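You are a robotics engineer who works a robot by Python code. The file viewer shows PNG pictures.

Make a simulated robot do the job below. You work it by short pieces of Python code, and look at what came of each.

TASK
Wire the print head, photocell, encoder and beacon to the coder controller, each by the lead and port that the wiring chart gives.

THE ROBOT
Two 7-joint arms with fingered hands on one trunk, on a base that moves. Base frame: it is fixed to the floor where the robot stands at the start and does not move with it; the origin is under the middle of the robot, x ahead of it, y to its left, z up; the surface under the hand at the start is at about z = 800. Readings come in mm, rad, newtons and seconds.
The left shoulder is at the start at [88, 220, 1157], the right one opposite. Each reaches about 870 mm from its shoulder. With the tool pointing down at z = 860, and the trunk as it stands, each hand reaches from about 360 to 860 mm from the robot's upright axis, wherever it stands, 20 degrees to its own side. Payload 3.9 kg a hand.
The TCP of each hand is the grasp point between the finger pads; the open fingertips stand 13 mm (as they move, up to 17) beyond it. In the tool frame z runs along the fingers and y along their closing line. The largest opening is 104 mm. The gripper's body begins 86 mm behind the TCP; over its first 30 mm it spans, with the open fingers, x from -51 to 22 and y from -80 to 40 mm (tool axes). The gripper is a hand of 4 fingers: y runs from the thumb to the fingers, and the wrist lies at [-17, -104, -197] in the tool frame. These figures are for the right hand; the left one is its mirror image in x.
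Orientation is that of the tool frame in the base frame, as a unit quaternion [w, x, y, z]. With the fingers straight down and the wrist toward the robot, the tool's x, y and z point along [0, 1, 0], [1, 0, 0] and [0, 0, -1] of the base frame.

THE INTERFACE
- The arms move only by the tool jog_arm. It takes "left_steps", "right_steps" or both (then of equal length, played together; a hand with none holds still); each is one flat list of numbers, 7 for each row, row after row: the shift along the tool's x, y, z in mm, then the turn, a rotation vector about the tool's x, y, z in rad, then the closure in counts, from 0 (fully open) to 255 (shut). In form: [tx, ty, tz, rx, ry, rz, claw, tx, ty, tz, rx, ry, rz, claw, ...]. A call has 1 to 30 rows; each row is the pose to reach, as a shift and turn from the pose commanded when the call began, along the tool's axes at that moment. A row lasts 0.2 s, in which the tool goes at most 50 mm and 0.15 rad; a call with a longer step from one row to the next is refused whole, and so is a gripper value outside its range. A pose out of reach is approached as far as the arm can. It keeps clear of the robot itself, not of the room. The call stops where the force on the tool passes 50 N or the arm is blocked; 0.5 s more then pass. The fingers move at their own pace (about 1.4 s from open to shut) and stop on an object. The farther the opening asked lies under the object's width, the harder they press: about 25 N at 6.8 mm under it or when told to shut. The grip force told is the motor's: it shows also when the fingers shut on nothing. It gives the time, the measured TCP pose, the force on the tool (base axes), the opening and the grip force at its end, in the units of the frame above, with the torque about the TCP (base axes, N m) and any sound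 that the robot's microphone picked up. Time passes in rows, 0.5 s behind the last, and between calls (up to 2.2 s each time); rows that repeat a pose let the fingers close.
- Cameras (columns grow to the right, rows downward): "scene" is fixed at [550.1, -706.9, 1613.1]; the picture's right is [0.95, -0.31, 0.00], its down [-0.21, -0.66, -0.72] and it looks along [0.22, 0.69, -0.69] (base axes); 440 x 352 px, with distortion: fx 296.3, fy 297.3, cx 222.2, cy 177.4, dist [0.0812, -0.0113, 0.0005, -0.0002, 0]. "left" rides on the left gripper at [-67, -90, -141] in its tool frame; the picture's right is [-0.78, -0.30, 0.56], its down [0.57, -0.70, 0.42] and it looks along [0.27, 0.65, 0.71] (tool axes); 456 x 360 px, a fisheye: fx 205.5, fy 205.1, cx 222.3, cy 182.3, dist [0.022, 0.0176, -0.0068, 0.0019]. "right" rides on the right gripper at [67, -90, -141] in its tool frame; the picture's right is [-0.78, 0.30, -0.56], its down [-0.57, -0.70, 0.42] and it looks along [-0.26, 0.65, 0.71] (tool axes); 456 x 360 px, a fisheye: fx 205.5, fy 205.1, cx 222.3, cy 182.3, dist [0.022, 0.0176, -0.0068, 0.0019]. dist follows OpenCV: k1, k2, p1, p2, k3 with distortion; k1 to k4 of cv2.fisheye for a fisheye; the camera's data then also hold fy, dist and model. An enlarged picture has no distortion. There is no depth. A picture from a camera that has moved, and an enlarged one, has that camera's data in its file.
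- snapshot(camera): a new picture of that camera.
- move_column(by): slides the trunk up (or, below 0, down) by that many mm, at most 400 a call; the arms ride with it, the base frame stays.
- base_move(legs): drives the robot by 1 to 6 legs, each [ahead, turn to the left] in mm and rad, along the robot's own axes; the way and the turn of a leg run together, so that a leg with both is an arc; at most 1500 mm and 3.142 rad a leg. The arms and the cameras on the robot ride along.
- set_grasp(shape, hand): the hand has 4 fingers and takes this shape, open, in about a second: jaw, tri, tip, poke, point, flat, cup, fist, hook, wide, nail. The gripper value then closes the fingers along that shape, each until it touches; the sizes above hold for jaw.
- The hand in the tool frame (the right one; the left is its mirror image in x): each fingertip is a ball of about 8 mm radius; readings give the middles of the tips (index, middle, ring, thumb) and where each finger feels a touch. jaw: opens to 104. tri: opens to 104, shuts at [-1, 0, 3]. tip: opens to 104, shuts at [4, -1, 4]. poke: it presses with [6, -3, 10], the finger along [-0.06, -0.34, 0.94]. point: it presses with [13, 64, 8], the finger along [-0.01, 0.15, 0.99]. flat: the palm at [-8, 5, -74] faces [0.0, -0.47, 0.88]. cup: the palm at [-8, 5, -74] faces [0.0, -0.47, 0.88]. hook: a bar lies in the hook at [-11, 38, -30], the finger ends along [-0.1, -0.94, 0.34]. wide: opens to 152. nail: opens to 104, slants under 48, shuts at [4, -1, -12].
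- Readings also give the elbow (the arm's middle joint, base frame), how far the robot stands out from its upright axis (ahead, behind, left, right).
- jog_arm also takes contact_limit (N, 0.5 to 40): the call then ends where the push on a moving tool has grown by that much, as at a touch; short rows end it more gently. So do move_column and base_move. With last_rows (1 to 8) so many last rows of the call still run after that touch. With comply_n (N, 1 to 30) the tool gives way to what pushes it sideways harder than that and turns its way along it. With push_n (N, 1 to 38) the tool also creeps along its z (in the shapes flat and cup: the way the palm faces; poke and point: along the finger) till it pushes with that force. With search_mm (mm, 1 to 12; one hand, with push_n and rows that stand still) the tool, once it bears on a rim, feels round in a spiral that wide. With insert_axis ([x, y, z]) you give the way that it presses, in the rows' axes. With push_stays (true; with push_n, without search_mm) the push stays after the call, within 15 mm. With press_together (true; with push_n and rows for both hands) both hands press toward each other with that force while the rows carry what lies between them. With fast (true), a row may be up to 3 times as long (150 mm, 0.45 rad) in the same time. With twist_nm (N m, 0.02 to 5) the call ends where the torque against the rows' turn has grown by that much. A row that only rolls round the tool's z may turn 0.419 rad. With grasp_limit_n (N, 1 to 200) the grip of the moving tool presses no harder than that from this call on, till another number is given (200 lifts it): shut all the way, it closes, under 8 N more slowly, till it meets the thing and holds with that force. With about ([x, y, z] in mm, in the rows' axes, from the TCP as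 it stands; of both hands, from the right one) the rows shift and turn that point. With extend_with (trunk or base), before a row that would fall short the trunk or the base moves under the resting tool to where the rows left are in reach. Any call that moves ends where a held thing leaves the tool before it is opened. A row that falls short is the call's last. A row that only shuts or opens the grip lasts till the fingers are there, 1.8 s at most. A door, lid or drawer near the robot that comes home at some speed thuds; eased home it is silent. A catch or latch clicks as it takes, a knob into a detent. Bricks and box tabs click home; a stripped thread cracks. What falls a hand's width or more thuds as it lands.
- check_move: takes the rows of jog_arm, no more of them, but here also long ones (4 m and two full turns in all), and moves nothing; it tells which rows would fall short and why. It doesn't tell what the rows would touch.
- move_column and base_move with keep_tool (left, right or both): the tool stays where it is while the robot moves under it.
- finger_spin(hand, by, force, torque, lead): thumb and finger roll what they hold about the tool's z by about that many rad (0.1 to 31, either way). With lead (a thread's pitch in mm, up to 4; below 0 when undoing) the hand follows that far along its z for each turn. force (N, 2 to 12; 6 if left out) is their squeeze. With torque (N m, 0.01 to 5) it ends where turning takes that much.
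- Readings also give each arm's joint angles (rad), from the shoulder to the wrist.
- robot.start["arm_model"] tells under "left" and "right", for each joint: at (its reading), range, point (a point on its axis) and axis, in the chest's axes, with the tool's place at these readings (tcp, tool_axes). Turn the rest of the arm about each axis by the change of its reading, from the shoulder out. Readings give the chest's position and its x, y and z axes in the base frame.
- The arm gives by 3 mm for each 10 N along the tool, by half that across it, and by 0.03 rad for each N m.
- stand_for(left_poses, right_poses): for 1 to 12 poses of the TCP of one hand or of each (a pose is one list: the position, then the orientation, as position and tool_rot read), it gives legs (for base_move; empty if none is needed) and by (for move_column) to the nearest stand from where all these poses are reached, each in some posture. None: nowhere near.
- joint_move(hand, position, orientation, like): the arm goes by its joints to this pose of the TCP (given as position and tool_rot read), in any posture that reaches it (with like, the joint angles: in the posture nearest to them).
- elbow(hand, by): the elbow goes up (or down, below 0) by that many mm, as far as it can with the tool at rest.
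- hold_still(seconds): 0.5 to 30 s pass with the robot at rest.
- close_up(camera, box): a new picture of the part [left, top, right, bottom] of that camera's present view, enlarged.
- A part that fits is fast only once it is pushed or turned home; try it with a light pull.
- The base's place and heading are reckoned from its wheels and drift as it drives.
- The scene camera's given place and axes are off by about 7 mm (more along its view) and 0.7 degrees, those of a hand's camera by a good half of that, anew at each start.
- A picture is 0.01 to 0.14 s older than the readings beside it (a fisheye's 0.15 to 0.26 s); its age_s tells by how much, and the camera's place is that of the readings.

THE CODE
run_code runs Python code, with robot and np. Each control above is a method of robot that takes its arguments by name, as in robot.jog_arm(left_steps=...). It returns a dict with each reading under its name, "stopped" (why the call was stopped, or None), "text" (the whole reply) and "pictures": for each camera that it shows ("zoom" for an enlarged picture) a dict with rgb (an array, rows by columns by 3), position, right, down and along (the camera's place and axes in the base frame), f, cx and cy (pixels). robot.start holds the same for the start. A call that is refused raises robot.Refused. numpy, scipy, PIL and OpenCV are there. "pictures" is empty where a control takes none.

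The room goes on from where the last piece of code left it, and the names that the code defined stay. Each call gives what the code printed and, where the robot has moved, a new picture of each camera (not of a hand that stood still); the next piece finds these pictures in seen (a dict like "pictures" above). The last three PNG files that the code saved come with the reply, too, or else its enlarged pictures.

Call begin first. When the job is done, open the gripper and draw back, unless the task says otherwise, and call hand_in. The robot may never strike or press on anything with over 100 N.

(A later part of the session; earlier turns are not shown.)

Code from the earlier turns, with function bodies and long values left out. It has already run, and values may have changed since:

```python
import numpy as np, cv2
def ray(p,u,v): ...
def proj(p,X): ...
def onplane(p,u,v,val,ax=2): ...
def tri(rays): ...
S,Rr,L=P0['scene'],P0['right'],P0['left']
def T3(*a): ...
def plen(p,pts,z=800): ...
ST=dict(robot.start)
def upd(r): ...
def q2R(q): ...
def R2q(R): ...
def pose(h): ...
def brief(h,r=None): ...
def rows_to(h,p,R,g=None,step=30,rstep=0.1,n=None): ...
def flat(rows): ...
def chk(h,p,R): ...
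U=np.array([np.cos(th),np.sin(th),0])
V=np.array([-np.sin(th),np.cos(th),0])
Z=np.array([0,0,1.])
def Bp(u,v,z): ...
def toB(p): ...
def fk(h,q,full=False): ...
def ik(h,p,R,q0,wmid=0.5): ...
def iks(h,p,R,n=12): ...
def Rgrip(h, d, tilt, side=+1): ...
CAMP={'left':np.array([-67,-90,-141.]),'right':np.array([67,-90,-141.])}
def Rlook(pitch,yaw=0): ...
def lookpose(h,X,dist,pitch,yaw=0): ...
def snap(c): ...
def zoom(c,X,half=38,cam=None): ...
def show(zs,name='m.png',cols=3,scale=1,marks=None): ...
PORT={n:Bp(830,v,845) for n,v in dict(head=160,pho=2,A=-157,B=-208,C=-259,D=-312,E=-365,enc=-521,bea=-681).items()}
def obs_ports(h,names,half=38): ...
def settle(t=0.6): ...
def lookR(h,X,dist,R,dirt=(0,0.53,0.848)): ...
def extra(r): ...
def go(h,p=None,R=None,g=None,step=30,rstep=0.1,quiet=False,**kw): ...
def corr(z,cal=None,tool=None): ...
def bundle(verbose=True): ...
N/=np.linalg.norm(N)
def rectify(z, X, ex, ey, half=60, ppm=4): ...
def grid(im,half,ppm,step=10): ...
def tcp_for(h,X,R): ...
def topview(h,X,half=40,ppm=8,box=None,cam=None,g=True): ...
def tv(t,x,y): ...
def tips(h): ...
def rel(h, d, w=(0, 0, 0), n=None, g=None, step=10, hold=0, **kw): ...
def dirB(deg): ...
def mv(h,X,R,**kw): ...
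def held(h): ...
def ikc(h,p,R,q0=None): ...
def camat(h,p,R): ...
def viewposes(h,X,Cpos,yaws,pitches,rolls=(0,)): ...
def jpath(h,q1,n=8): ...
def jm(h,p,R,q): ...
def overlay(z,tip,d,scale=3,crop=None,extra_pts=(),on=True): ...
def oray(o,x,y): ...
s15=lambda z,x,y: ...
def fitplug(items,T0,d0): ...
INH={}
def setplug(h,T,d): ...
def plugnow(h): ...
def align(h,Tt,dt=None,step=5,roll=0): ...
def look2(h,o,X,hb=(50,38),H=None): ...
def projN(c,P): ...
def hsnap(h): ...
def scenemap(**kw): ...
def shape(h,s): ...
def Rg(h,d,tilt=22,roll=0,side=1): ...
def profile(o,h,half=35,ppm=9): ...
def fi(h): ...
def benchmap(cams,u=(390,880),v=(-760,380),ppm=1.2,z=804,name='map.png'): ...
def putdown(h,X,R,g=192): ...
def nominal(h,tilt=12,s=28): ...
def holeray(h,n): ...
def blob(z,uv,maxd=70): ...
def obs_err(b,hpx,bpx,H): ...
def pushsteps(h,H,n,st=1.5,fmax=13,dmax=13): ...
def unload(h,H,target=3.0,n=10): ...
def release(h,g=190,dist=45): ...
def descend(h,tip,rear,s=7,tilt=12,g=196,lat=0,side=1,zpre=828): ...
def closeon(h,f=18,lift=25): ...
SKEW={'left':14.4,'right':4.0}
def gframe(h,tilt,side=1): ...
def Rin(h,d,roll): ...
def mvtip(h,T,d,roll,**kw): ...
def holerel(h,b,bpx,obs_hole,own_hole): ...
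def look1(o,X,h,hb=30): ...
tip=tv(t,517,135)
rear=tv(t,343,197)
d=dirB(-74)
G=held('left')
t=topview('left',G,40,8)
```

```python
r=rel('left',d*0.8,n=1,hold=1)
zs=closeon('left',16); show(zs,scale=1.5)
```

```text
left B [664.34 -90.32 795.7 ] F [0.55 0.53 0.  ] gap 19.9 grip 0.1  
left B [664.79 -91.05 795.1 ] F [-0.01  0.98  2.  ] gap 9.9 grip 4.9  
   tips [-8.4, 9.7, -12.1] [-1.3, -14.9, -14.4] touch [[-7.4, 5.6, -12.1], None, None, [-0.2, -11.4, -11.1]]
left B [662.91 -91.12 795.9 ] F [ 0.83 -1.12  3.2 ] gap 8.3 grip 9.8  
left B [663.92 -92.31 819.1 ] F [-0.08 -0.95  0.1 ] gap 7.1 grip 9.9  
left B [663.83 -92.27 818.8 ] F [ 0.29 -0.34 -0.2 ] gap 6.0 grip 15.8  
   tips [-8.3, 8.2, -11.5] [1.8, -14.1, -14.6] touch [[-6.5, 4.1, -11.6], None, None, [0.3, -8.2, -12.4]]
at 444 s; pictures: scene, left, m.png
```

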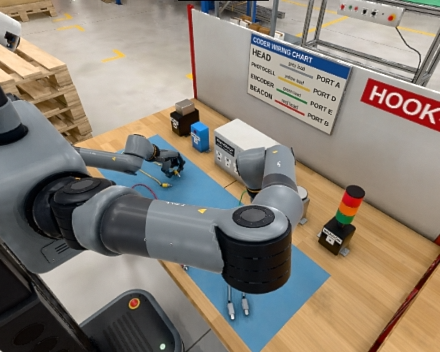

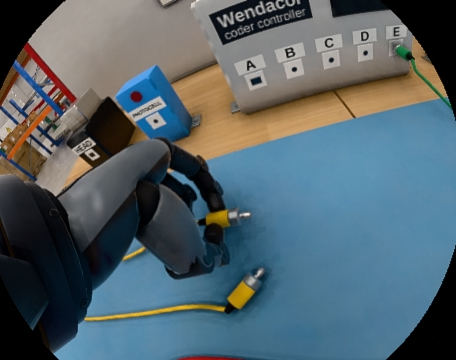

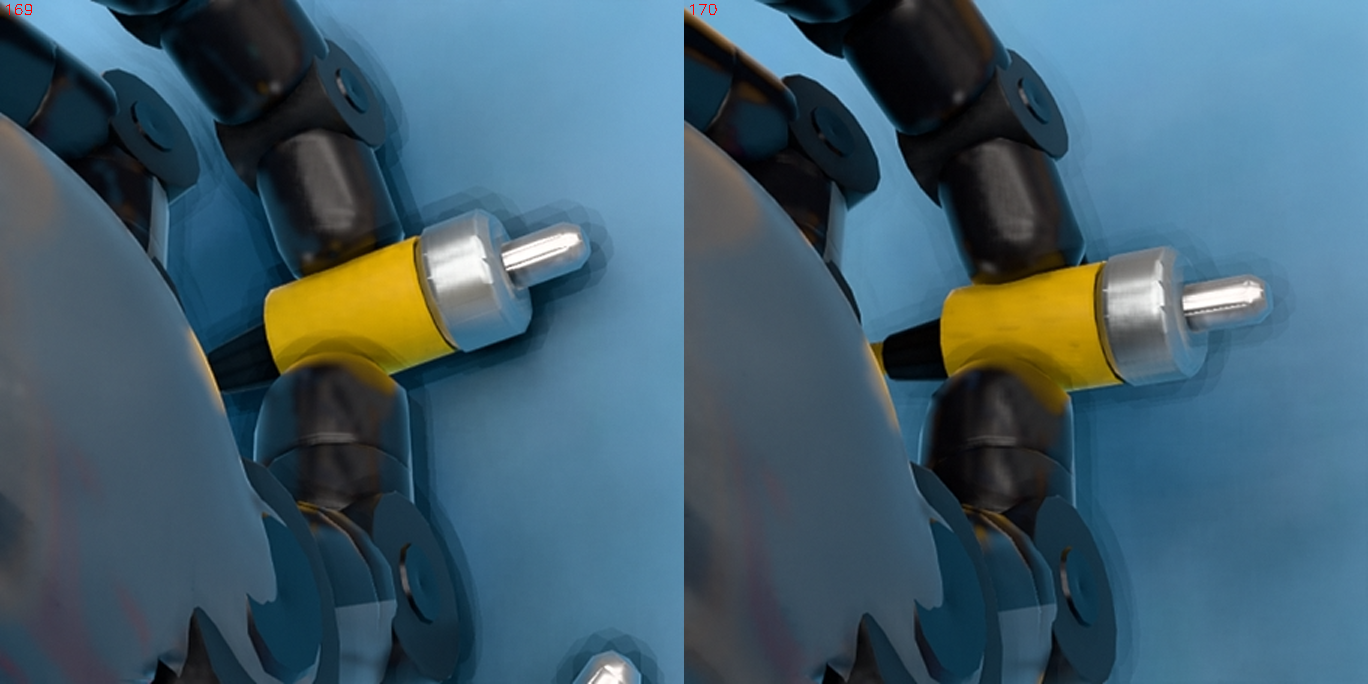

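```python
INH['left']=(np.array([-29.5,-12.4,-3.3]),np.array([-0.925,-0.335,0.18])/np.linalg.norm([0.925,-0.335,0.18]))
r=rel('left',Z*25,step=10)
R=Rin('left',N,-42); print(chk('left',PORT['pho']+10*N-R@INH['left'][0],R))
r=mvtip('left',PORT['pho']-105*N,N,-42,step=12,rstep=0.07)
def obs_plan(o,port,q0,du=-235,dv=243,z=915,yaw=38,pitch=36):
    s=1 if o=='left' else -1; R=Rlook(pitch,-s*yaw); C=Bp(toB(port)[0]+du,toB(port)[1]+s*dv,z); p=C-R@CAMP[o]
    q,e,m=ik(o,p,R,np.array(q0)); print('tcp',toB(p),q,'e %.1f m %.2f'%(e,m),proj(camat(o,p,R),port)); return p,R,q
p,R,q=obs_plan('right',PORT['pho'],[1.27,0.44,-1.77,0.74,-2.49,-0.6,-2.23]); print(chk('right',p,R)); jpath('right',q)
```

```text
left B [664.37 -90.76 844.3 ] F [-0.64  0.28  0.5 ] gap 5.9 grip 15.7  
every row is in reach
left fingertips at the last pose, as now bent (base frame): [[745.0, 332.0, 845.0], [717.0, 339.0, 886.0], [702.0, 328.0, 895.0], [749.0, 316.0, 863.0]]
left B [698.12  -6.44 842.8 ] err 1.1 0.003 F [0.38 0.38 0.5 ] gap 5.8 grip 16.0 q [ 0.21  0.47 -0.15  1.85  0.73 -1.94  2.35] elb [342.  90. 967.]  
tcp [ 762.8  -199.54  853.83] [ 0.41  0.56 -0.73  1.68 -2.86  0.35 -2.71] e 0.0 m 0.00 [156.88 131.03]
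right hand would fall short: row 7, 8 (row 7: the arm would meet the robot's body; short by 40.0 mm and 0.279 rad; another posture of the arm reaches the last pose; with extend_with the robot looks for a place from which the rows are in reach)
right fingertips at the last pose, as now bent (base frame): [[777.0, 129.0, 875.0], [776.0, 86.0, 889.0], [788.0, 70.0, 894.0], [768.0, 95.0, 852.0]]
  tcp [ 687. -557.  946.] cam [ 730. -522. 1117.] wrist [ 638. -513. 1160.] elb [ 410. -733. 1290.]
  tcp [ 715. -496.  913.] cam [ 732. -448. 1086.] wrist [ 643. -481. 1124.] elb [ 440. -721. 1259.]
  tcp [ 729. -428.  884.] cam [ 712. -381. 1057.] wrist [ 644. -448. 1089.] elb [ 461. -708. 1219.]
  tcp [ 734. -360.  862.] cam [ 681. -327. 1031.] wrist [ 640. -417. 1057.] elb [ 472. -693. 1173.]
  tcp [ 736. -298.  851.] cam [ 647. -290. 1007.] wrist [ 634. -388. 1027.] elb [ 471. -676. 1124.]
  tcp [ 740. -248.  848.] cam [ 620. -265.  981.] wrist [ 627. -364. 1001.] elb [ 460. -656. 1075.]
  tcp [ 749. -214.  851.] cam [ 603. -250.  951.] wrist [ 621. -346.  977.] elb [ 438. -634. 1030.]
  tcp [ 763. -200.  854.] cam [ 599. -243.  915.] wrist [ 616. -336.  951.] elb [ 406. -609.  990.]
at 450 s; pictures: scene, left
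```

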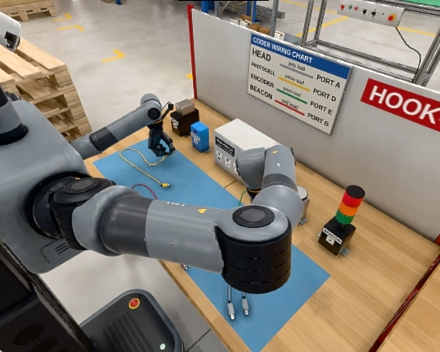

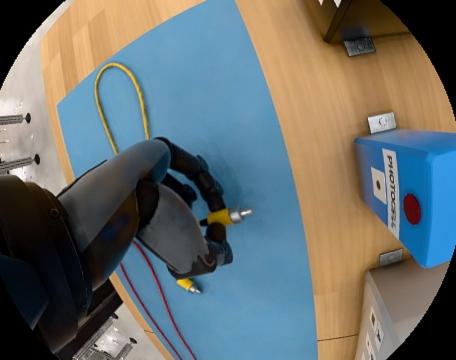

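```python
p,R,q=obs_plan('right',PORT['pho'],[0.5,0.6,-0.9,1.7,0.3,-0.4,0.4],yaw=45,pitch=38)
pu=p+Bp(-70,-100,110); qu,e,m=ik('right',pu,R,q); print(qu,e,m); jpath('right',qu)
```

```text
tcp [ 757.77 -178.44  859.3 ] [ 0.35  0.46 -0.94  1.63 -0.29 -0.23  0.88] e 0.0 m 0.86 [172.75 151.36]
[ 0.46  1.16 -1.06  2.17 -0.56 -0.32  1.58] 0.0006381182982119609 0.34466306854556983
  tcp [ 687. -557.  946.] cam [ 730. -522. 1117.] wrist [ 638. -513. 1160.] elb [ 410. -733. 1290.]
  tcp [ 677. -468.  923.] cam [ 715. -508. 1094.] wrist [ 625. -491. 1139.] elb [ 419. -732. 1268.]
  tcp [ 664. -390.  920.] cam [ 689. -499. 1061.] wrist [ 611. -471. 1121.] elb [ 425. -732. 1242.]
  tcp [ 655. -329.  932.] cam [ 651. -484. 1024.] wrist [ 598. -456. 1106.] elb [ 426. -732. 1215.]
  tcp [ 654. -289.  949.] cam [ 604. -456.  994.] wrist [ 586. -444. 1094.] elb [ 423. -731. 1186.]
  tcp [ 660. -268.  965.] cam [ 559. -415.  984.] wrist [ 575. -437. 1082.] elb [ 414. -731. 1157.]
  tcp [ 673. -265.  973.] cam [ 531. -373.  997.] wrist [ 565. -434. 1071.] elb [ 400. -730. 1129.]
  tcp [ 688. -278.  969.] cam [ 529. -343. 1025.] wrist [ 556. -434. 1060.] elb [ 380. -728. 1102.]
at 450 s; pictures: none, as the robot has not moved
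```

```python
r=jm('right',pu,R,qu); print(chk('right',p,R)); r=go('right',p,R); settle(1)
X2,hr2=holeray('left','pho'); X,hr=holeray('right','pho')
H,e=tri([hr,hr2]); print(toB(H),e)
r=align('left',H-35*N,step=10)
a,b=look2('left','right',plugnow('left')[0]-5*N,H=H,hb=(60,36))
```

```text
right B [ 688.03 -278.24  969.1 ] q [ 0.46  1.16 -1.06  2.16 -0.57 -0.31  1.59]  
every row is in reach
right fingertips at the last pose, as now bent (base frame): [[761.0, 145.0, 881.0], [766.0, 102.0, 894.0], [780.0, 87.0, 898.0], [757.0, 111.0, 856.0]]
right B [ 755.22 -176.81  859.5 ] err 3.0 0.002 F [ 0.07 -0.35 -0.1 ] gap 27.6 grip 0.1 q [ 0.48  0.57 -1.06  1.55 -0.77 -0.2   1.53] elb [ 417. -606.  994.]  
hole from left [833.86   1.26 851.1 ] vs [833.86   0.41 849.67] ray [ 0.37 -0.34 -0.86]
hole from right [833.84   2.94 850.24] vs [833.86   0.41 849.67] ray [ 0.68  0.71 -0.2 ]
[833.37   1.63 850.84] [0.66, 0.66]
left B [767.03  -3.55 842.1 ] F [ 0.08  0.18 -0.5 ] gap 5.7 grip 16.0  
 tip-target [-0.46  0.51 -1.23] dir [ 0.   -0.11  0.09] q [ 0.44  0.56 -0.27  1.56  0.85 -1.82  2.35]
at 459 s; pictures: scene, right, left, m.png
```

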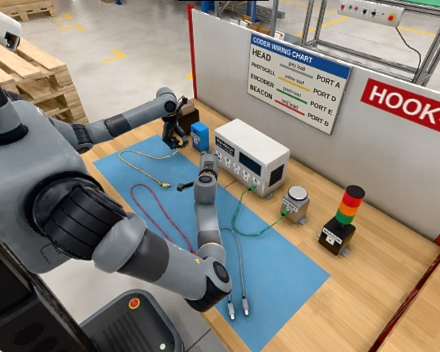

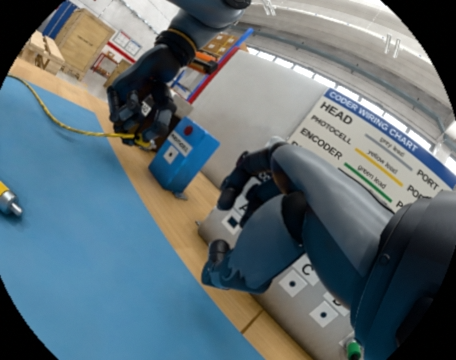

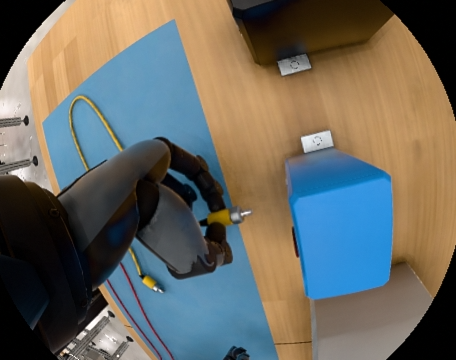

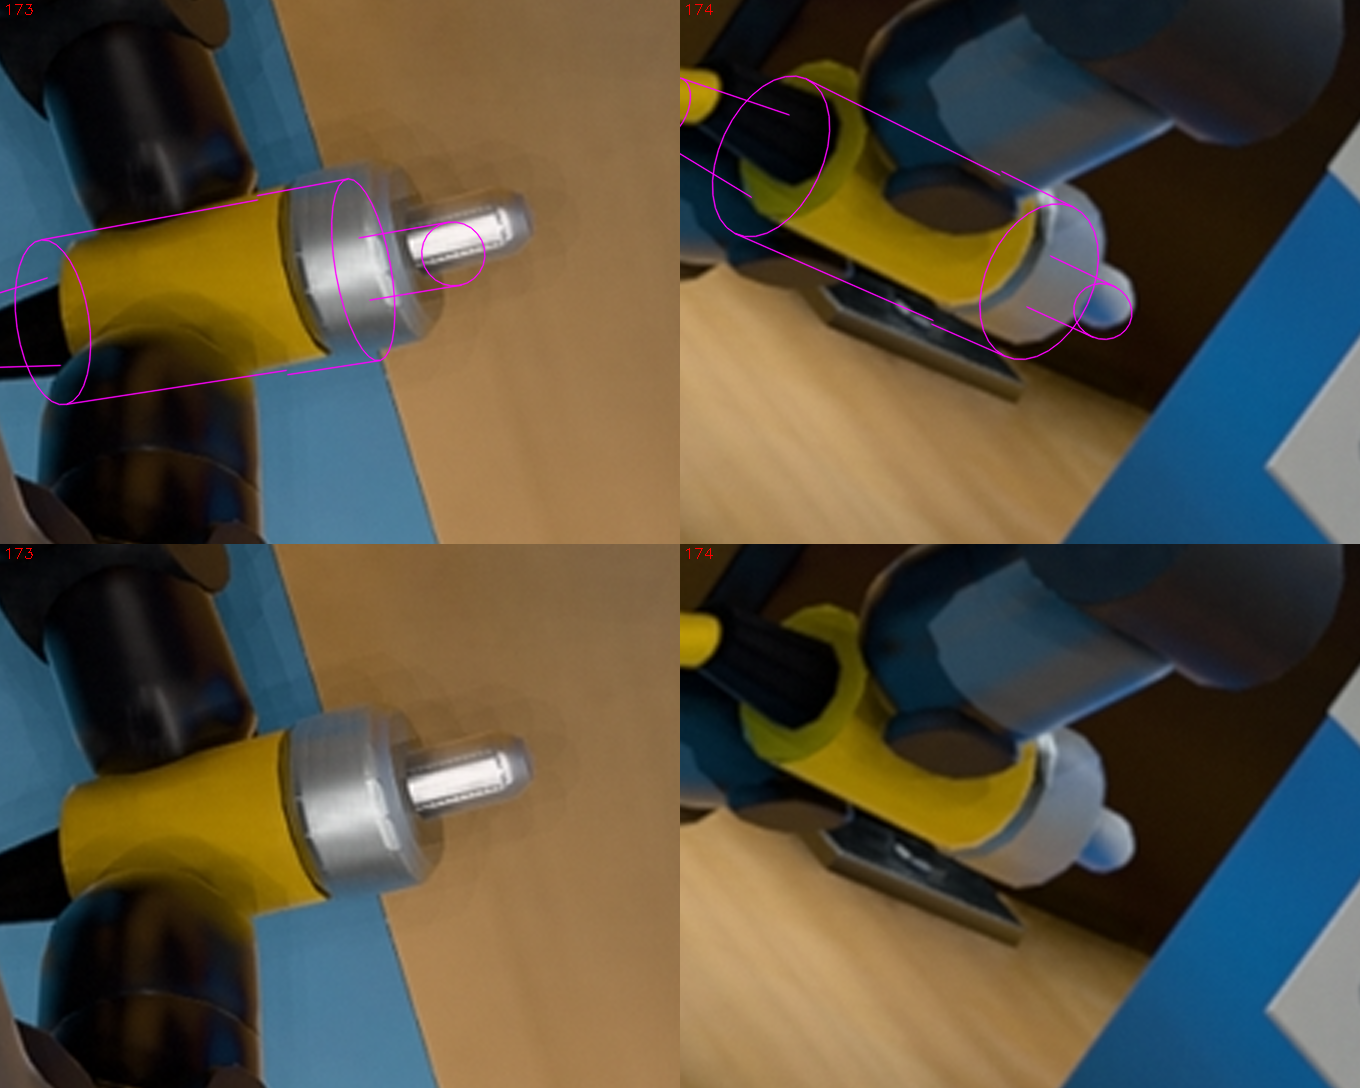

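```python
it=[(a,'p',2.5,498,222),(a,'e','col',335,166),(a,'e','col',380,349),(a,'e','body',275,187),(a,'e','body',90,237),(a,'e','body',320,356),(a,'e','body',260,370),(a,'e','pin',440,199),(a,'e','pin',460,264),
    (b,'p',2.5,426,297),(b,'e','body',100,220),(b,'e','body',260,299),(b,'e','col',320,336),(b,'e','col',390,188),(b,'p',38,123,140)]
T,d=fitplug(it,*plugnow('left')); setplug('left',T,d); print(INH['left'])
H=holerel('left',b,(426,297),hr,hr2)
r=align('left',H-9*N,step=10)
a,b=look2('left','right',H-12*N,H=H,hb=(60,36))
```

```text
tip [801.96   4.3  849.83] yaw 3.7 pitch -3.1 res [-0.01 -0.2   0.09  0.01  0.19 -0.01 -0.04 -0.02 -0.06  0.19  0.08  0.09  0.01  0.17 -0.06 -0.11  0.11 -0.06 -0.11  0.04  0.07  0.57 -0.14  0.04]
(array([-34.09, -12.42,  -4.35]), array([-0.95, -0.26,  0.18]))
e 0.64 hole [834.21   0.93 850.27]
left B [791.33  -4.72 841.8 ] F [-0.14  0.17 -0.8 ] gap 5.6 grip 16.4  
 tip-target [0.62 0.71 1.35] dir [-0.01  0.59  0.01] q [ 0.5   0.56 -0.29  1.48  0.84 -1.75  2.27]
at 460 s; pictures: scene, left, m.png
```

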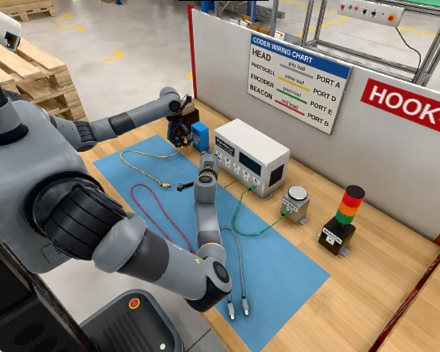

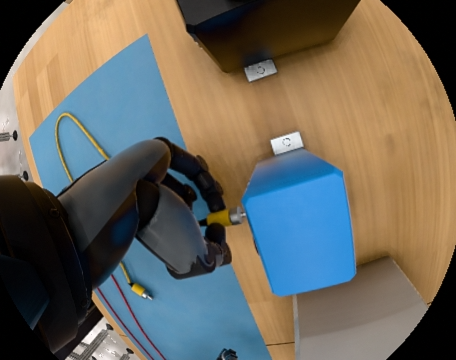

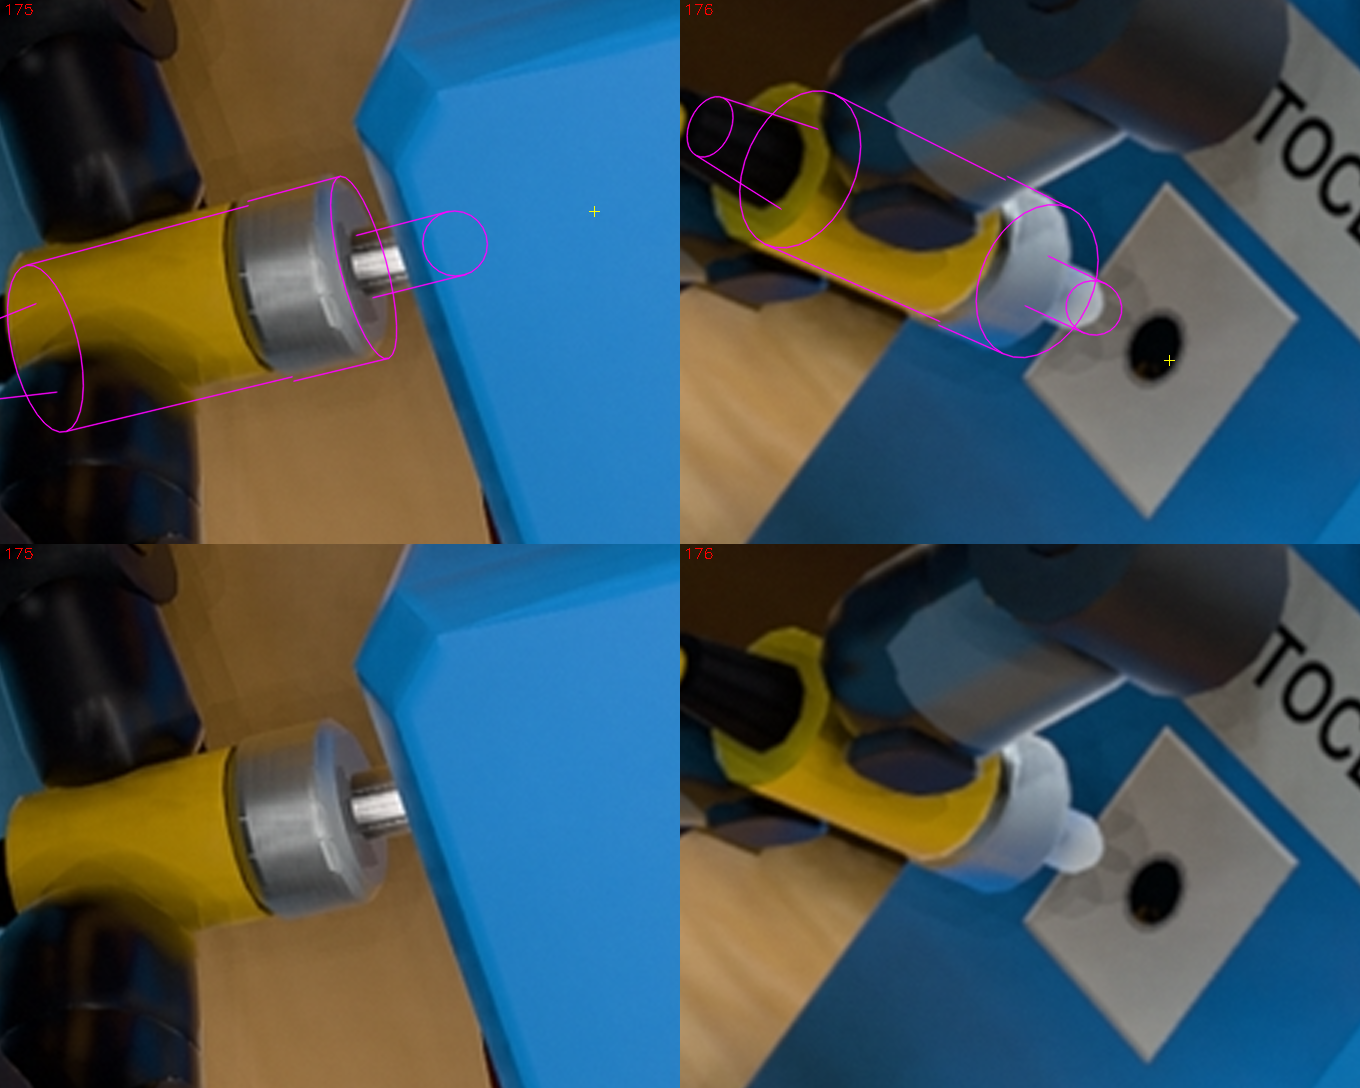

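```python
e=obs_err(b,(475,348),(396,299),H)
r=rel('left',-e-0.3*V+3*N,step=3,hold=2); settle(); print(toB(plugnow('left')[0]-H))
r=rel('left',N*10,step=0.6,contact_limit=2); settle(0.5); print('tip-H',toB(plugnow('left')[0]-H),toB(ST['left_mean force']))
b=look1('right',H-5*N,'left')
```

```text
offset 0.98 along [-0.    0.27  0.96]  ball centre 11.3 mm before the hole if in line
left B [792.42  -4.97 841.5 ] F [-0.5   0.87  0.3 ] gap 5.9 grip 15.8  
[-7.14  0.23  0.85]
left B [801.05  -4.64 839.7 ] F [ 0.3  -0.56  0.1 ] gap 6.0 grip 15.9 stopped in row 16 (left hand): the force on the tool changed by as much as was asked; the commanded pose now lies on the row's line, as far along as the tool got ["stopped in row 16 (left hand): the force on the tool changed by as much as was asked; the commanded pose now lies on the row's line, as far along as the tool got"]
tip-H [ 1.51  0.44 -0.77] [-0.53 -0.13  0.31]
at 466 s; pictures: scene, left, m.png
```

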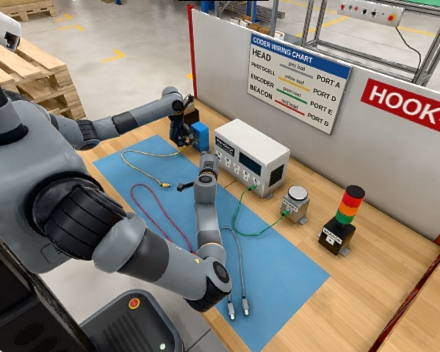

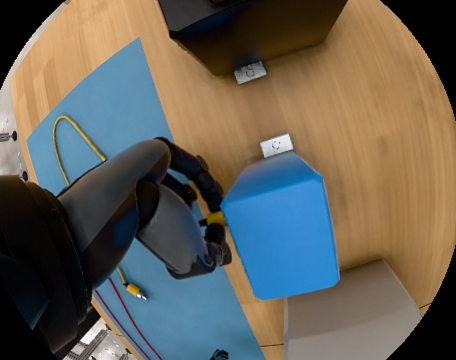

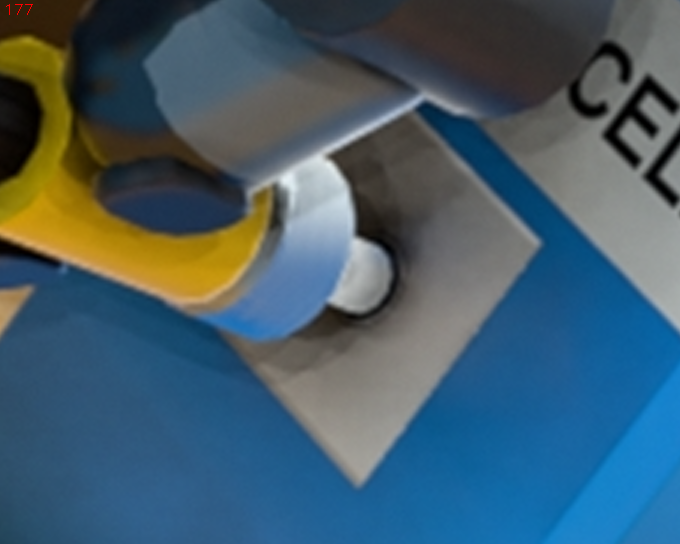

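```python
pushsteps('left',H,2,fmax=6)
r=rel('left',[0,0,0],n=1,g=255,hold=2,grasp_limit_n=24)
pushsteps('left',H,10,fmax=17,dmax=14)
fi('left'); b=look1('right',H-5*N,'left',36)
```

```text
tip-H [ 2.75  1.17 -0.63] F [-2.45 -0.46  0.17] gap 6.0 grip 16.1  
tip-H [4.39 1.01 0.04] F [-4.62  0.03 -0.08] gap 5.8 grip 15.8  
left B [804.26  -3.74 840.3 ] F [-3.11  0.35 -0.6 ] gap 5.7 grip 23.8  
tip-H [ 4.17  0.3  -0.98] F [-4.97  0.79 -0.4 ] gap 5.6 grip 23.9  
tip-H [ 5.36  1.29 -0.76] F [-6.35  1.02 -0.42] gap 5.6 grip 24.0  
tip-H [ 5.94  1.37 -0.78] F [-8.43  0.45 -0.18] gap 5.0 grip 23.7  
tip-H [ 6.63  2.13 -0.22] F [-10.69   0.37  -0.71] gap 5.0 grip 24.4  
tip-H [6.97 0.96 0.55] F [-13.37   0.48  -0.55] gap 5.0 grip 24.8  
tip-H [ 8.26  0.22 -1.06] F [-15.61   0.88  -0.44] gap 5.1 grip 24.5  
tip-H [10.94  0.85 -0.76] F [-12.75   0.03   0.37] gap 5.1 grip 24.2  ['heard: snap']
   tips [-9.1, 9.0, -12.3] [1.0, -13.0, -14.0] touch [[-6.1, 4.5, -10.2], None, None, [-0.6, -7.9, -11.8]]
at 477 s; pictures: scene, left, m.png
```

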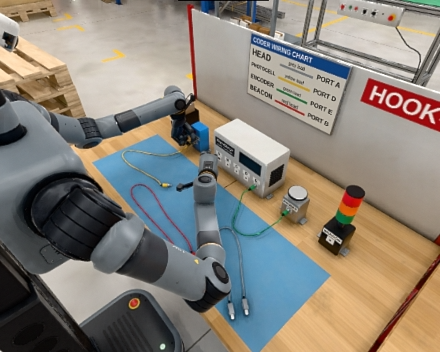

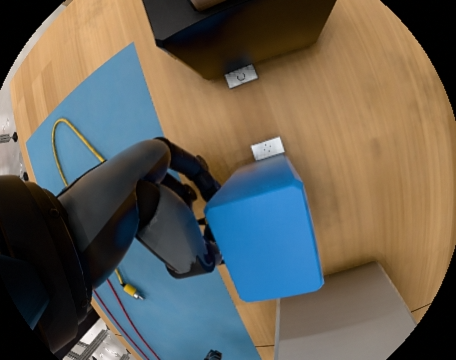

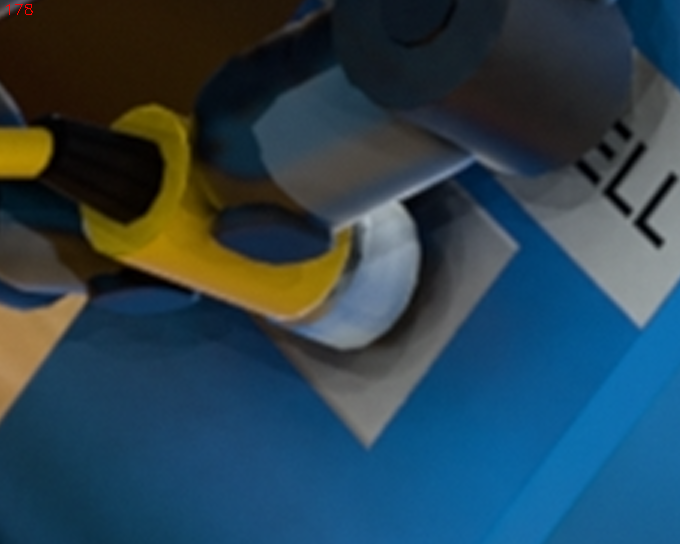

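```python
pushsteps('left',H,1,st=1.0,fmax=12.5,dmax=15)
unload('left',H,3.0)
r=release('left'); r=rel('left',-N*50+Z*50,step=15); settle()
z=zoom('right',H-15*N,36)
r=go('right',Bp(730,-330,960),Rlook(36,40)); r=go('right',Bp(720,-520,960),Rlook(36,40))
r=mv('left',Bp(600,-60,900),Rg('left',dirB(-70),12),g=196); settle(1)
t=topview('left',Bp(600,-90,807),60,6); show([t,z])
```

```text
tip-H [11.17  0.62 -0.85] F [-14.79   0.15   0.7 ] gap 5.1 grip 23.9  
 back -2.0 tip-H [10.46  0.6  -0.2 ] F [-9.89  0.87  0.56] 
 back -2.0 tip-H [9.97 0.14 0.23] F [-7.37 -0.04  0.75] 
 back -2.0 tip-H [ 9.17 -1.48  0.53] F [-3.63  0.1   0.65] 
 back -1.7 tip-H [ 8.85 -1.66  0.4 ] F [-0.97 -0.3   1.94] 
 back -1.0 tip-H [ 8.88 -0.64  1.62] F [ 1.91 -1.43  2.29] 
 back -0.5 tip-H [ 8.65 -0.55  1.68] F [ 4.11 -0.67  1.59] 
left B [808.2   -5.21 842.2 ] F [ 2.93 -1.8   0.8 ] gap 5.7 grip 24.7  
[ 2.98 -0.9   1.55]
left B [807.4   -4.54 841.6 ] F [ 0.2 -0.3  0.2] gap 27.3 grip 0.0  
left B [791.2   27.21 872.7 ] F [-0.28 -0.64 -0.5 ] gap 27.3 grip 0.1  
left B [740.2   25.25 922.3 ] F [-0.39 -0.16  0.2 ] gap 27.3 grip 0.0  
right B [ 731.41 -328.82  959.8 ] err 1.8 0.008 F [-0.16  0.39 -1.5 ] gap 27.6 grip 0.0 q [ 0.43  1.2  -0.98  2.07 -0.51 -0.25  1.61] elb [ 375. -735. 1111.]  
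right B [ 718.34 -521.02  961.7 ] err 2.6 0.006 F [ 1.02 -0.66  0.7 ] gap 27.6 grip 0.0 q [-0.24  1.25 -0.21  1.91 -0.49  0.32  1.5 ] elb [ 249. -757. 1115.]  
left B [601.87 -57.88 887.8 ] err 1.5 0.004 F [ 0.66  0.26 -0.3 ] gap 23.7 grip 0.1 q [ 0.01  1.23 -0.79  2.51  0.04 -1.28  1.75] elb [ 271.  226. 1100.]
at 500 s; pictures: scene, right, left, m.png
```

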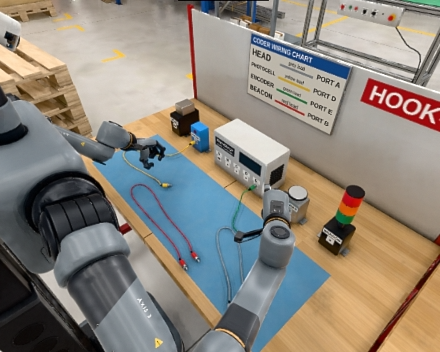

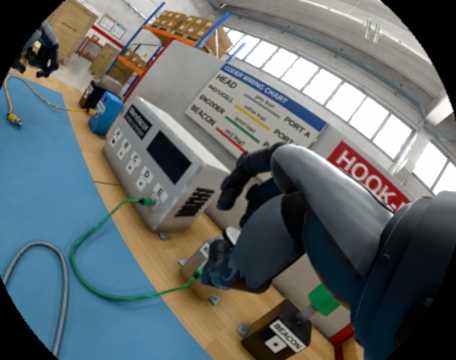

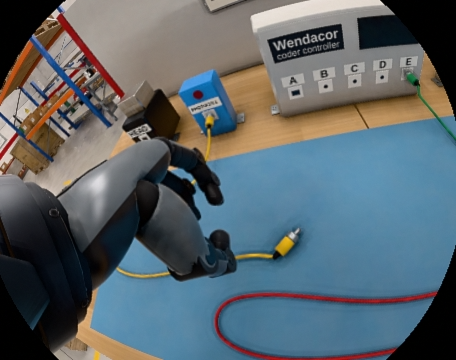

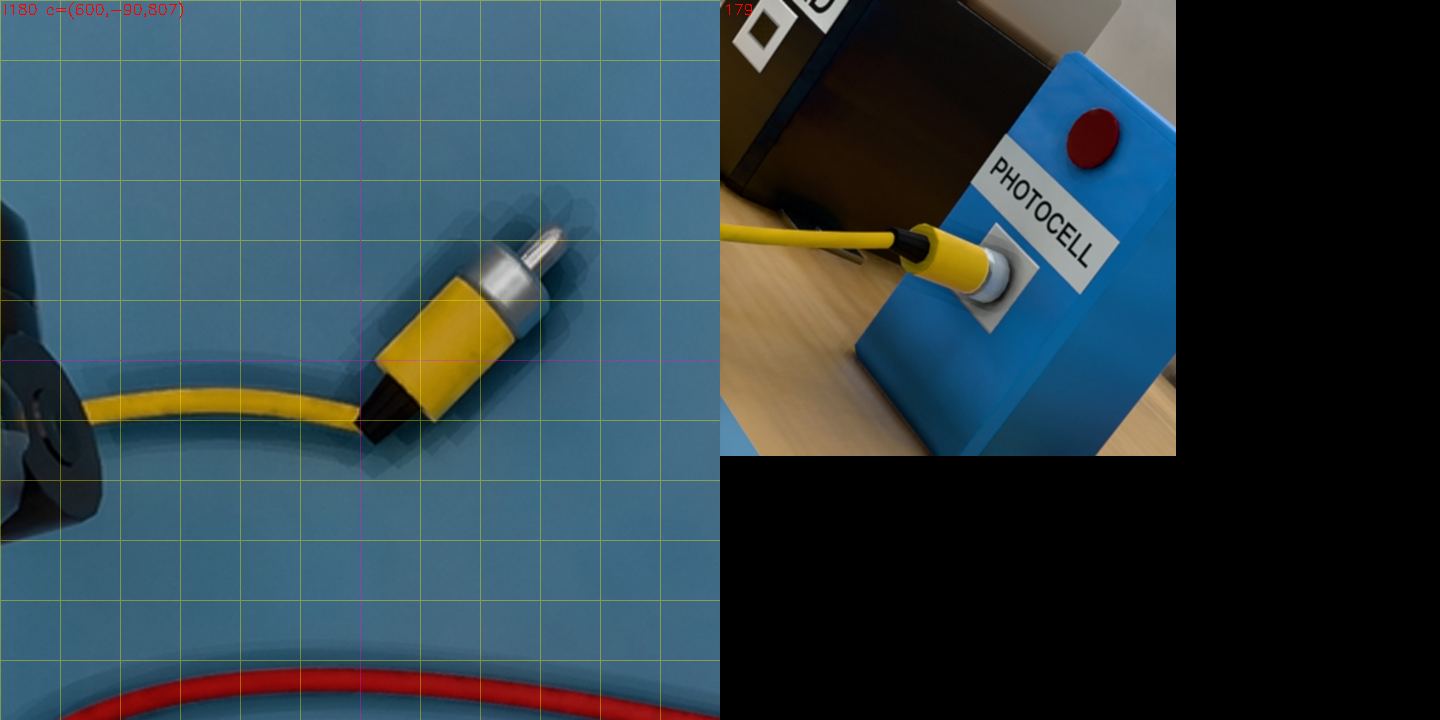

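```python
z=descend('left',tv(t,562,228),tv(t,405,391),9.5,lat=0.5,g=198)
G=held('left'); G[2]=807; t=topview('left',G,40,8); show([t,t['z']])
```

```text
len 37.7 yaw -44 [ 601.33 -104.45  807.  ]
left B [ 600.62 -103.69  813.6 ] err 1.9 0.003 F [-0.13  0.71 -1.1 ] gap 23.3 grip 0.0 q [ 0.09  0.74 -1.03  2.2  -0.26 -1.69  2.04] elb [292. 140. 987.]  
left B [ 601.18 -102.63  803.4 ] F [ 0.01 -0.22  0.2 ] gap 23.3 grip 0.0  
left B [ 602.14 -102.93  796.7 ] F [0.47 0.34 0.4 ] gap 23.4 grip 0.1 stopped in row 13 (left hand): the force on the tool changed by as much as was asked; the commanded pose now lies on the row's line, as far along as the tool got ["stopped in row 13 (left hand): the force on the tool changed by as much as was asked; the commanded pose now lies on the row's line, as far along as the tool got"]
[ 0.26 -0.32  0.89] [array([617.81, -92.09, 809.48]), array([ 585.78, -116.79,  808.58])] [ -0.18   0.66 -17.83]
at 507 s; pictures: scene, left, m.png
```

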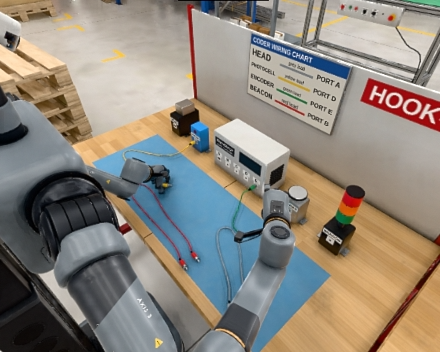

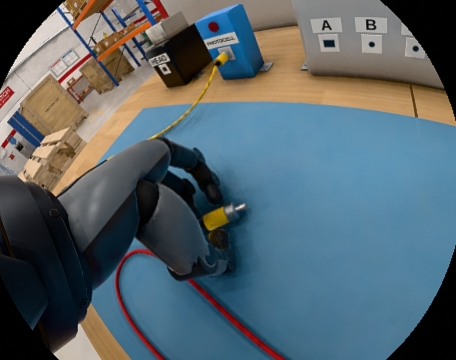

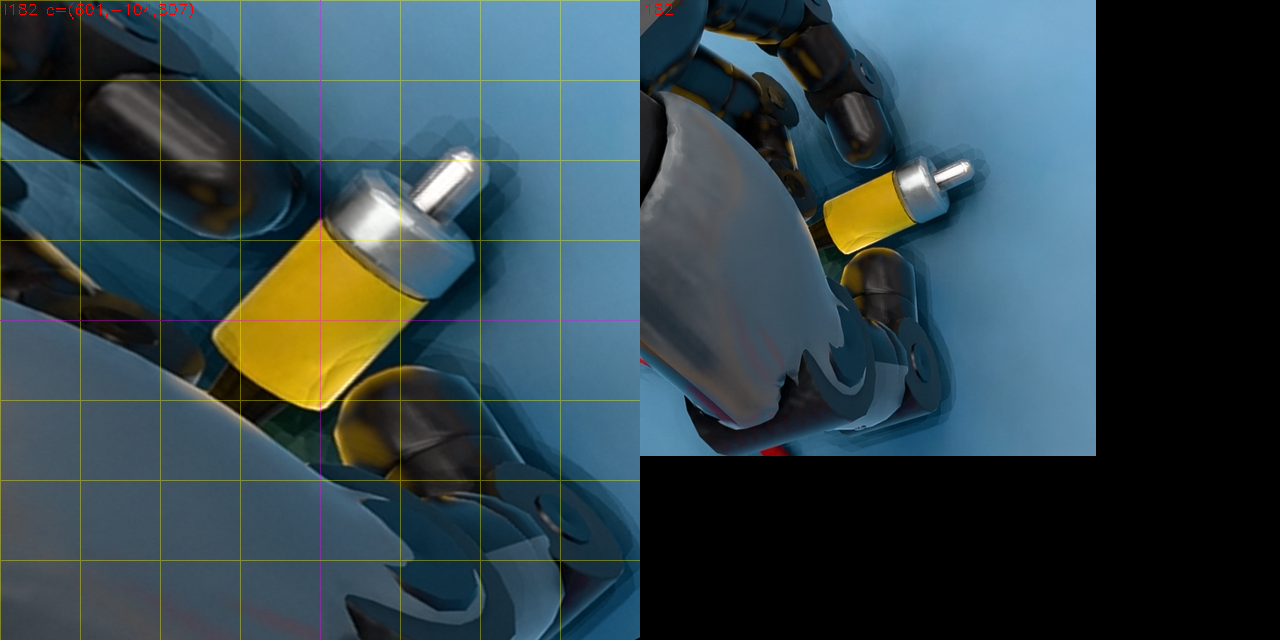

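```python
r=rel('left',-dirB(-43)*1.3,n=1,hold=1)
zs=closeon('left',16); show(zs,scale=1.5)
for roll in(-42,-50):
    R=Rin('left',N,roll); p=PORT['D']+12*N-R@INH['left'][0]; print(roll,chk('left',p,R).split('\n')[0],ikc('left',p,R,[0.9,0,-0.6,1.1,0.6,-1.5,2.7]))
```

```text
left B [ 600.12 -102.07  795.7 ] F [0.46 0.56 0.8 ] gap 23.4 grip 0.2  
left B [ 600.96 -101.12  796.6 ] F [-0.26  0.66  1.2 ] gap 9.1 grip 5.0  
   tips [-8.8, 9.3, -12.3] [-0.2, -16.7, -13.9] touch [[-7.5, 3.5, -11.5], None, None, [0.4, -11.3, -10.9]]
left B [ 600.8  -101.49  796.8 ] F [-0.43 -1.01  2.9 ] gap 7.6 grip 10.4  
left B [ 600.65 -100.33  819.1 ] F [ 1.06 -0.56 -0.6 ] gap 6.4 grip 9.8  
left B [ 600.55 -100.29  818.9 ] F [ 0.62 -0.59  0.2 ] gap 5.8 grip 16.6  
   tips [-7.8, 7.4, -11.9] [1.2, -13.6, -14.4] touch [[-5.6, 2.8, -12.5], None, None, [0.2, -8.4, -12.7]]
-42 every row is in reach q [ 0.91  0.15 -0.8   1.16  0.87 -1.55  2.76] err 0.0 margin 0.24 elbow [ 505.  -49. 1051.]
-50 every row is in reach q [ 0.82  0.15 -0.68  1.2   0.85 -1.51  2.68] err 0.0 margin 0.32 elbow [ 491.  -42. 1032.]
at 514 s; pictures: scene, left, m.png
```

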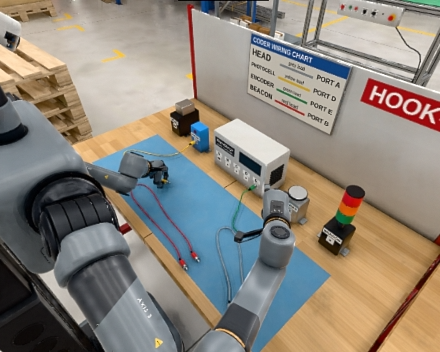

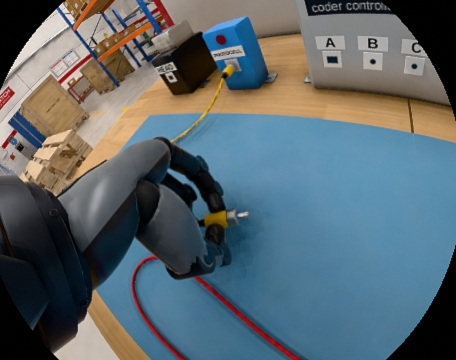

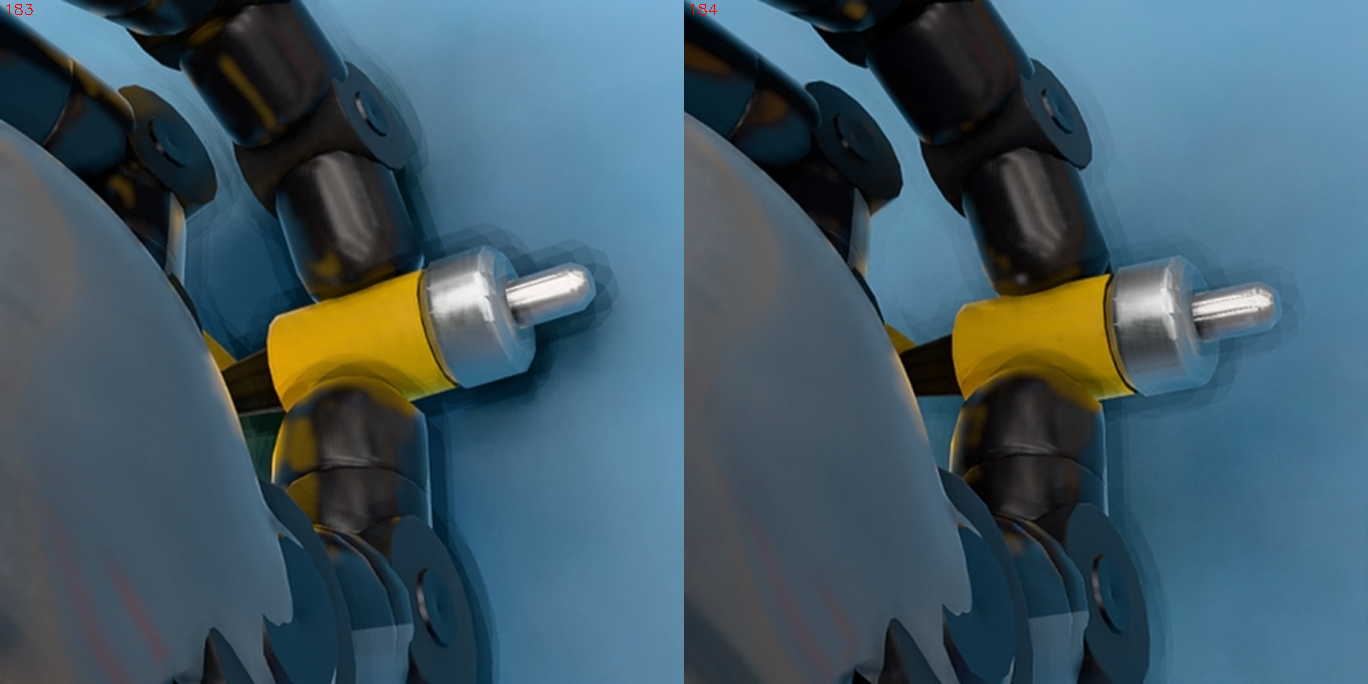

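```python
INH['left']=(np.array([-33.6,-12.8,-4.3]),np.array([-0.945,-0.27,0.18])/np.linalg.norm([0.945,0.27,0.18]))
r=rel('left',Z*25,step=10)
p,R,q=obs_plan('right',PORT['D'],ST['right_joint angles'],du=-255,dv=205,z=935,yaw=32,pitch=34); print(chk('right',p,R))
r=go('right',p,R)
r=mvtip('left',PORT['D']-105*N,N,-45,step=12,rstep=0.07); settle(1)
X2,hr2=holeray('left','D'); X,hr=holeray('right','D')
H,e=tri([hr,hr2]); print(toB(H),e)
r=align('left',H-35*N,step=10)
a,b=look2('left','right',plugnow('left')[0]-5*N,H=H,hb=(60,36))
```

```text
left B [ 601.08 -101.61  844.  ] F [-0.11 -0.5  -1.2 ] gap 5.8 grip 16.2  
tcp [ 747.21 -491.88  868.43] [-0.08  1.05 -0.51  1.83 -0.28  0.06  1.14] e 0.0 m 0.69 [156.93 138.5 ]
every row is in reach
right fingertips at the last pose, as now bent (base frame): [[877.0, -144.0, 890.0], [872.0, -186.0, 905.0], [883.0, -203.0, 910.0], [865.0, -178.0, 867.0]]
right B [ 745.78 -491.    869.8 ] err 2.2 0.009 F [-0.28  0.12  0.6 ] gap 27.6 grip 0.0 q [-0.08  1.02 -0.47  1.77 -0.57  0.12  1.41] elb [ 271. -722. 1048.]  
left B [ 697.37 -317.61  840.  ] err 0.6 0.007 F [0.08 0.18 0.  ] gap 5.1 grip 15.9 q [ 0.46  0.1  -0.68  1.69  0.55 -1.78  2.82] elb [403. -36. 962.]  
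hole from left [ 836.57 -312.7   846.14] vs [ 836.56 -311.39  849.92] ray [ 0.41 -0.35 -0.84]
hole from right [ 836.56 -311.01  849.77] vs [ 836.56 -311.39  849.92] ray [ 0.75  0.6  -0.26]
[ 835.21 -311.56  849.87] [0.5, 0.5]
left B [ 765.57 -317.9   840.9 ] F [ 0.58 -0.68 -0.3 ] gap 5.1 grip 15.8  
 tip-target [-0.27 -0.17  0.48] dir [ 0.   -0.14 -0.1 ] q [ 0.65  0.06 -0.61  1.4   0.61 -1.7   2.73]
at 526 s; pictures: scene, right, left, m.png
```

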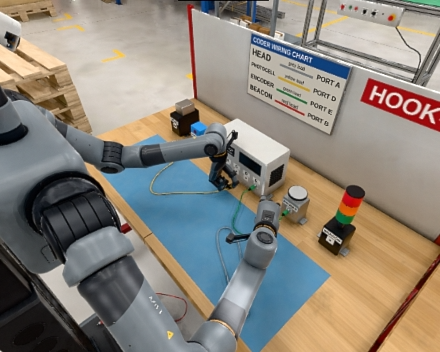

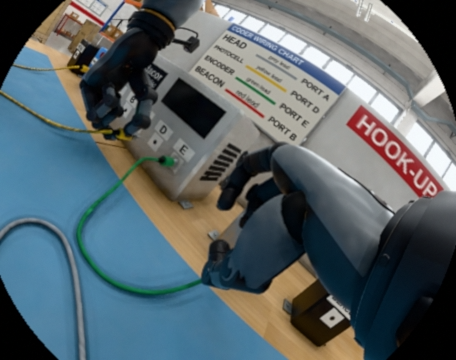

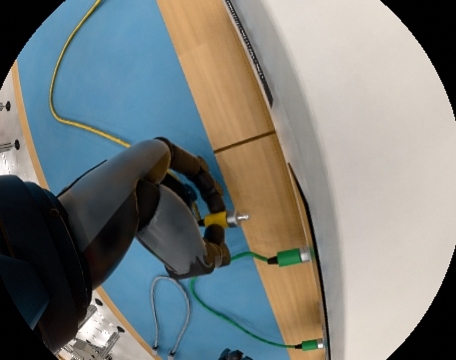

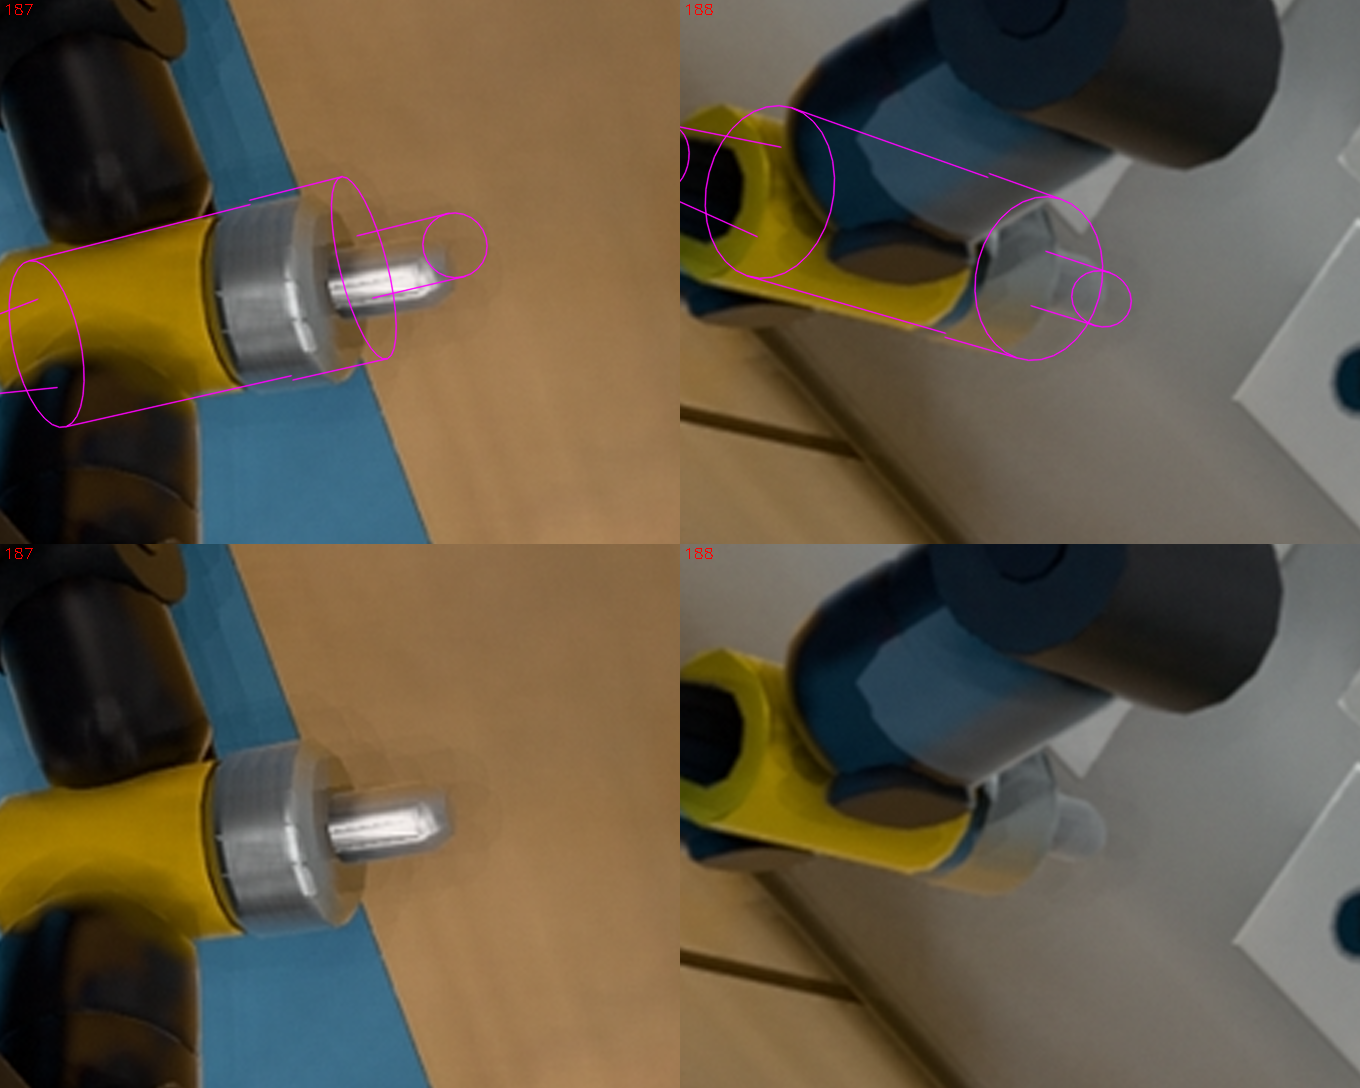

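```python
r=robot.close_up(camera='scene',box=[130,260,230,345]); zf=r['pictures']['zoom']
r=robot.close_up(camera='scene',box=[90,150,260,320])
for uv in [(160,294),(186,300),(168,337)]:
    print(toB(onplane(S,*uv,0)),toB(onplane(S,*uv,240)))
```

```text
[466.06 -69.57   0.  ] [ 430.51 -188.13  240.  ]
[ 553.95 -191.57    0.  ] [ 505.33 -291.98  240.  ]
[ 381.4  -279.92    0.  ] [ 358.45 -367.19  240.  ]
at 526 s; pictures: 774_zoom.png, 775_zoom.png
```

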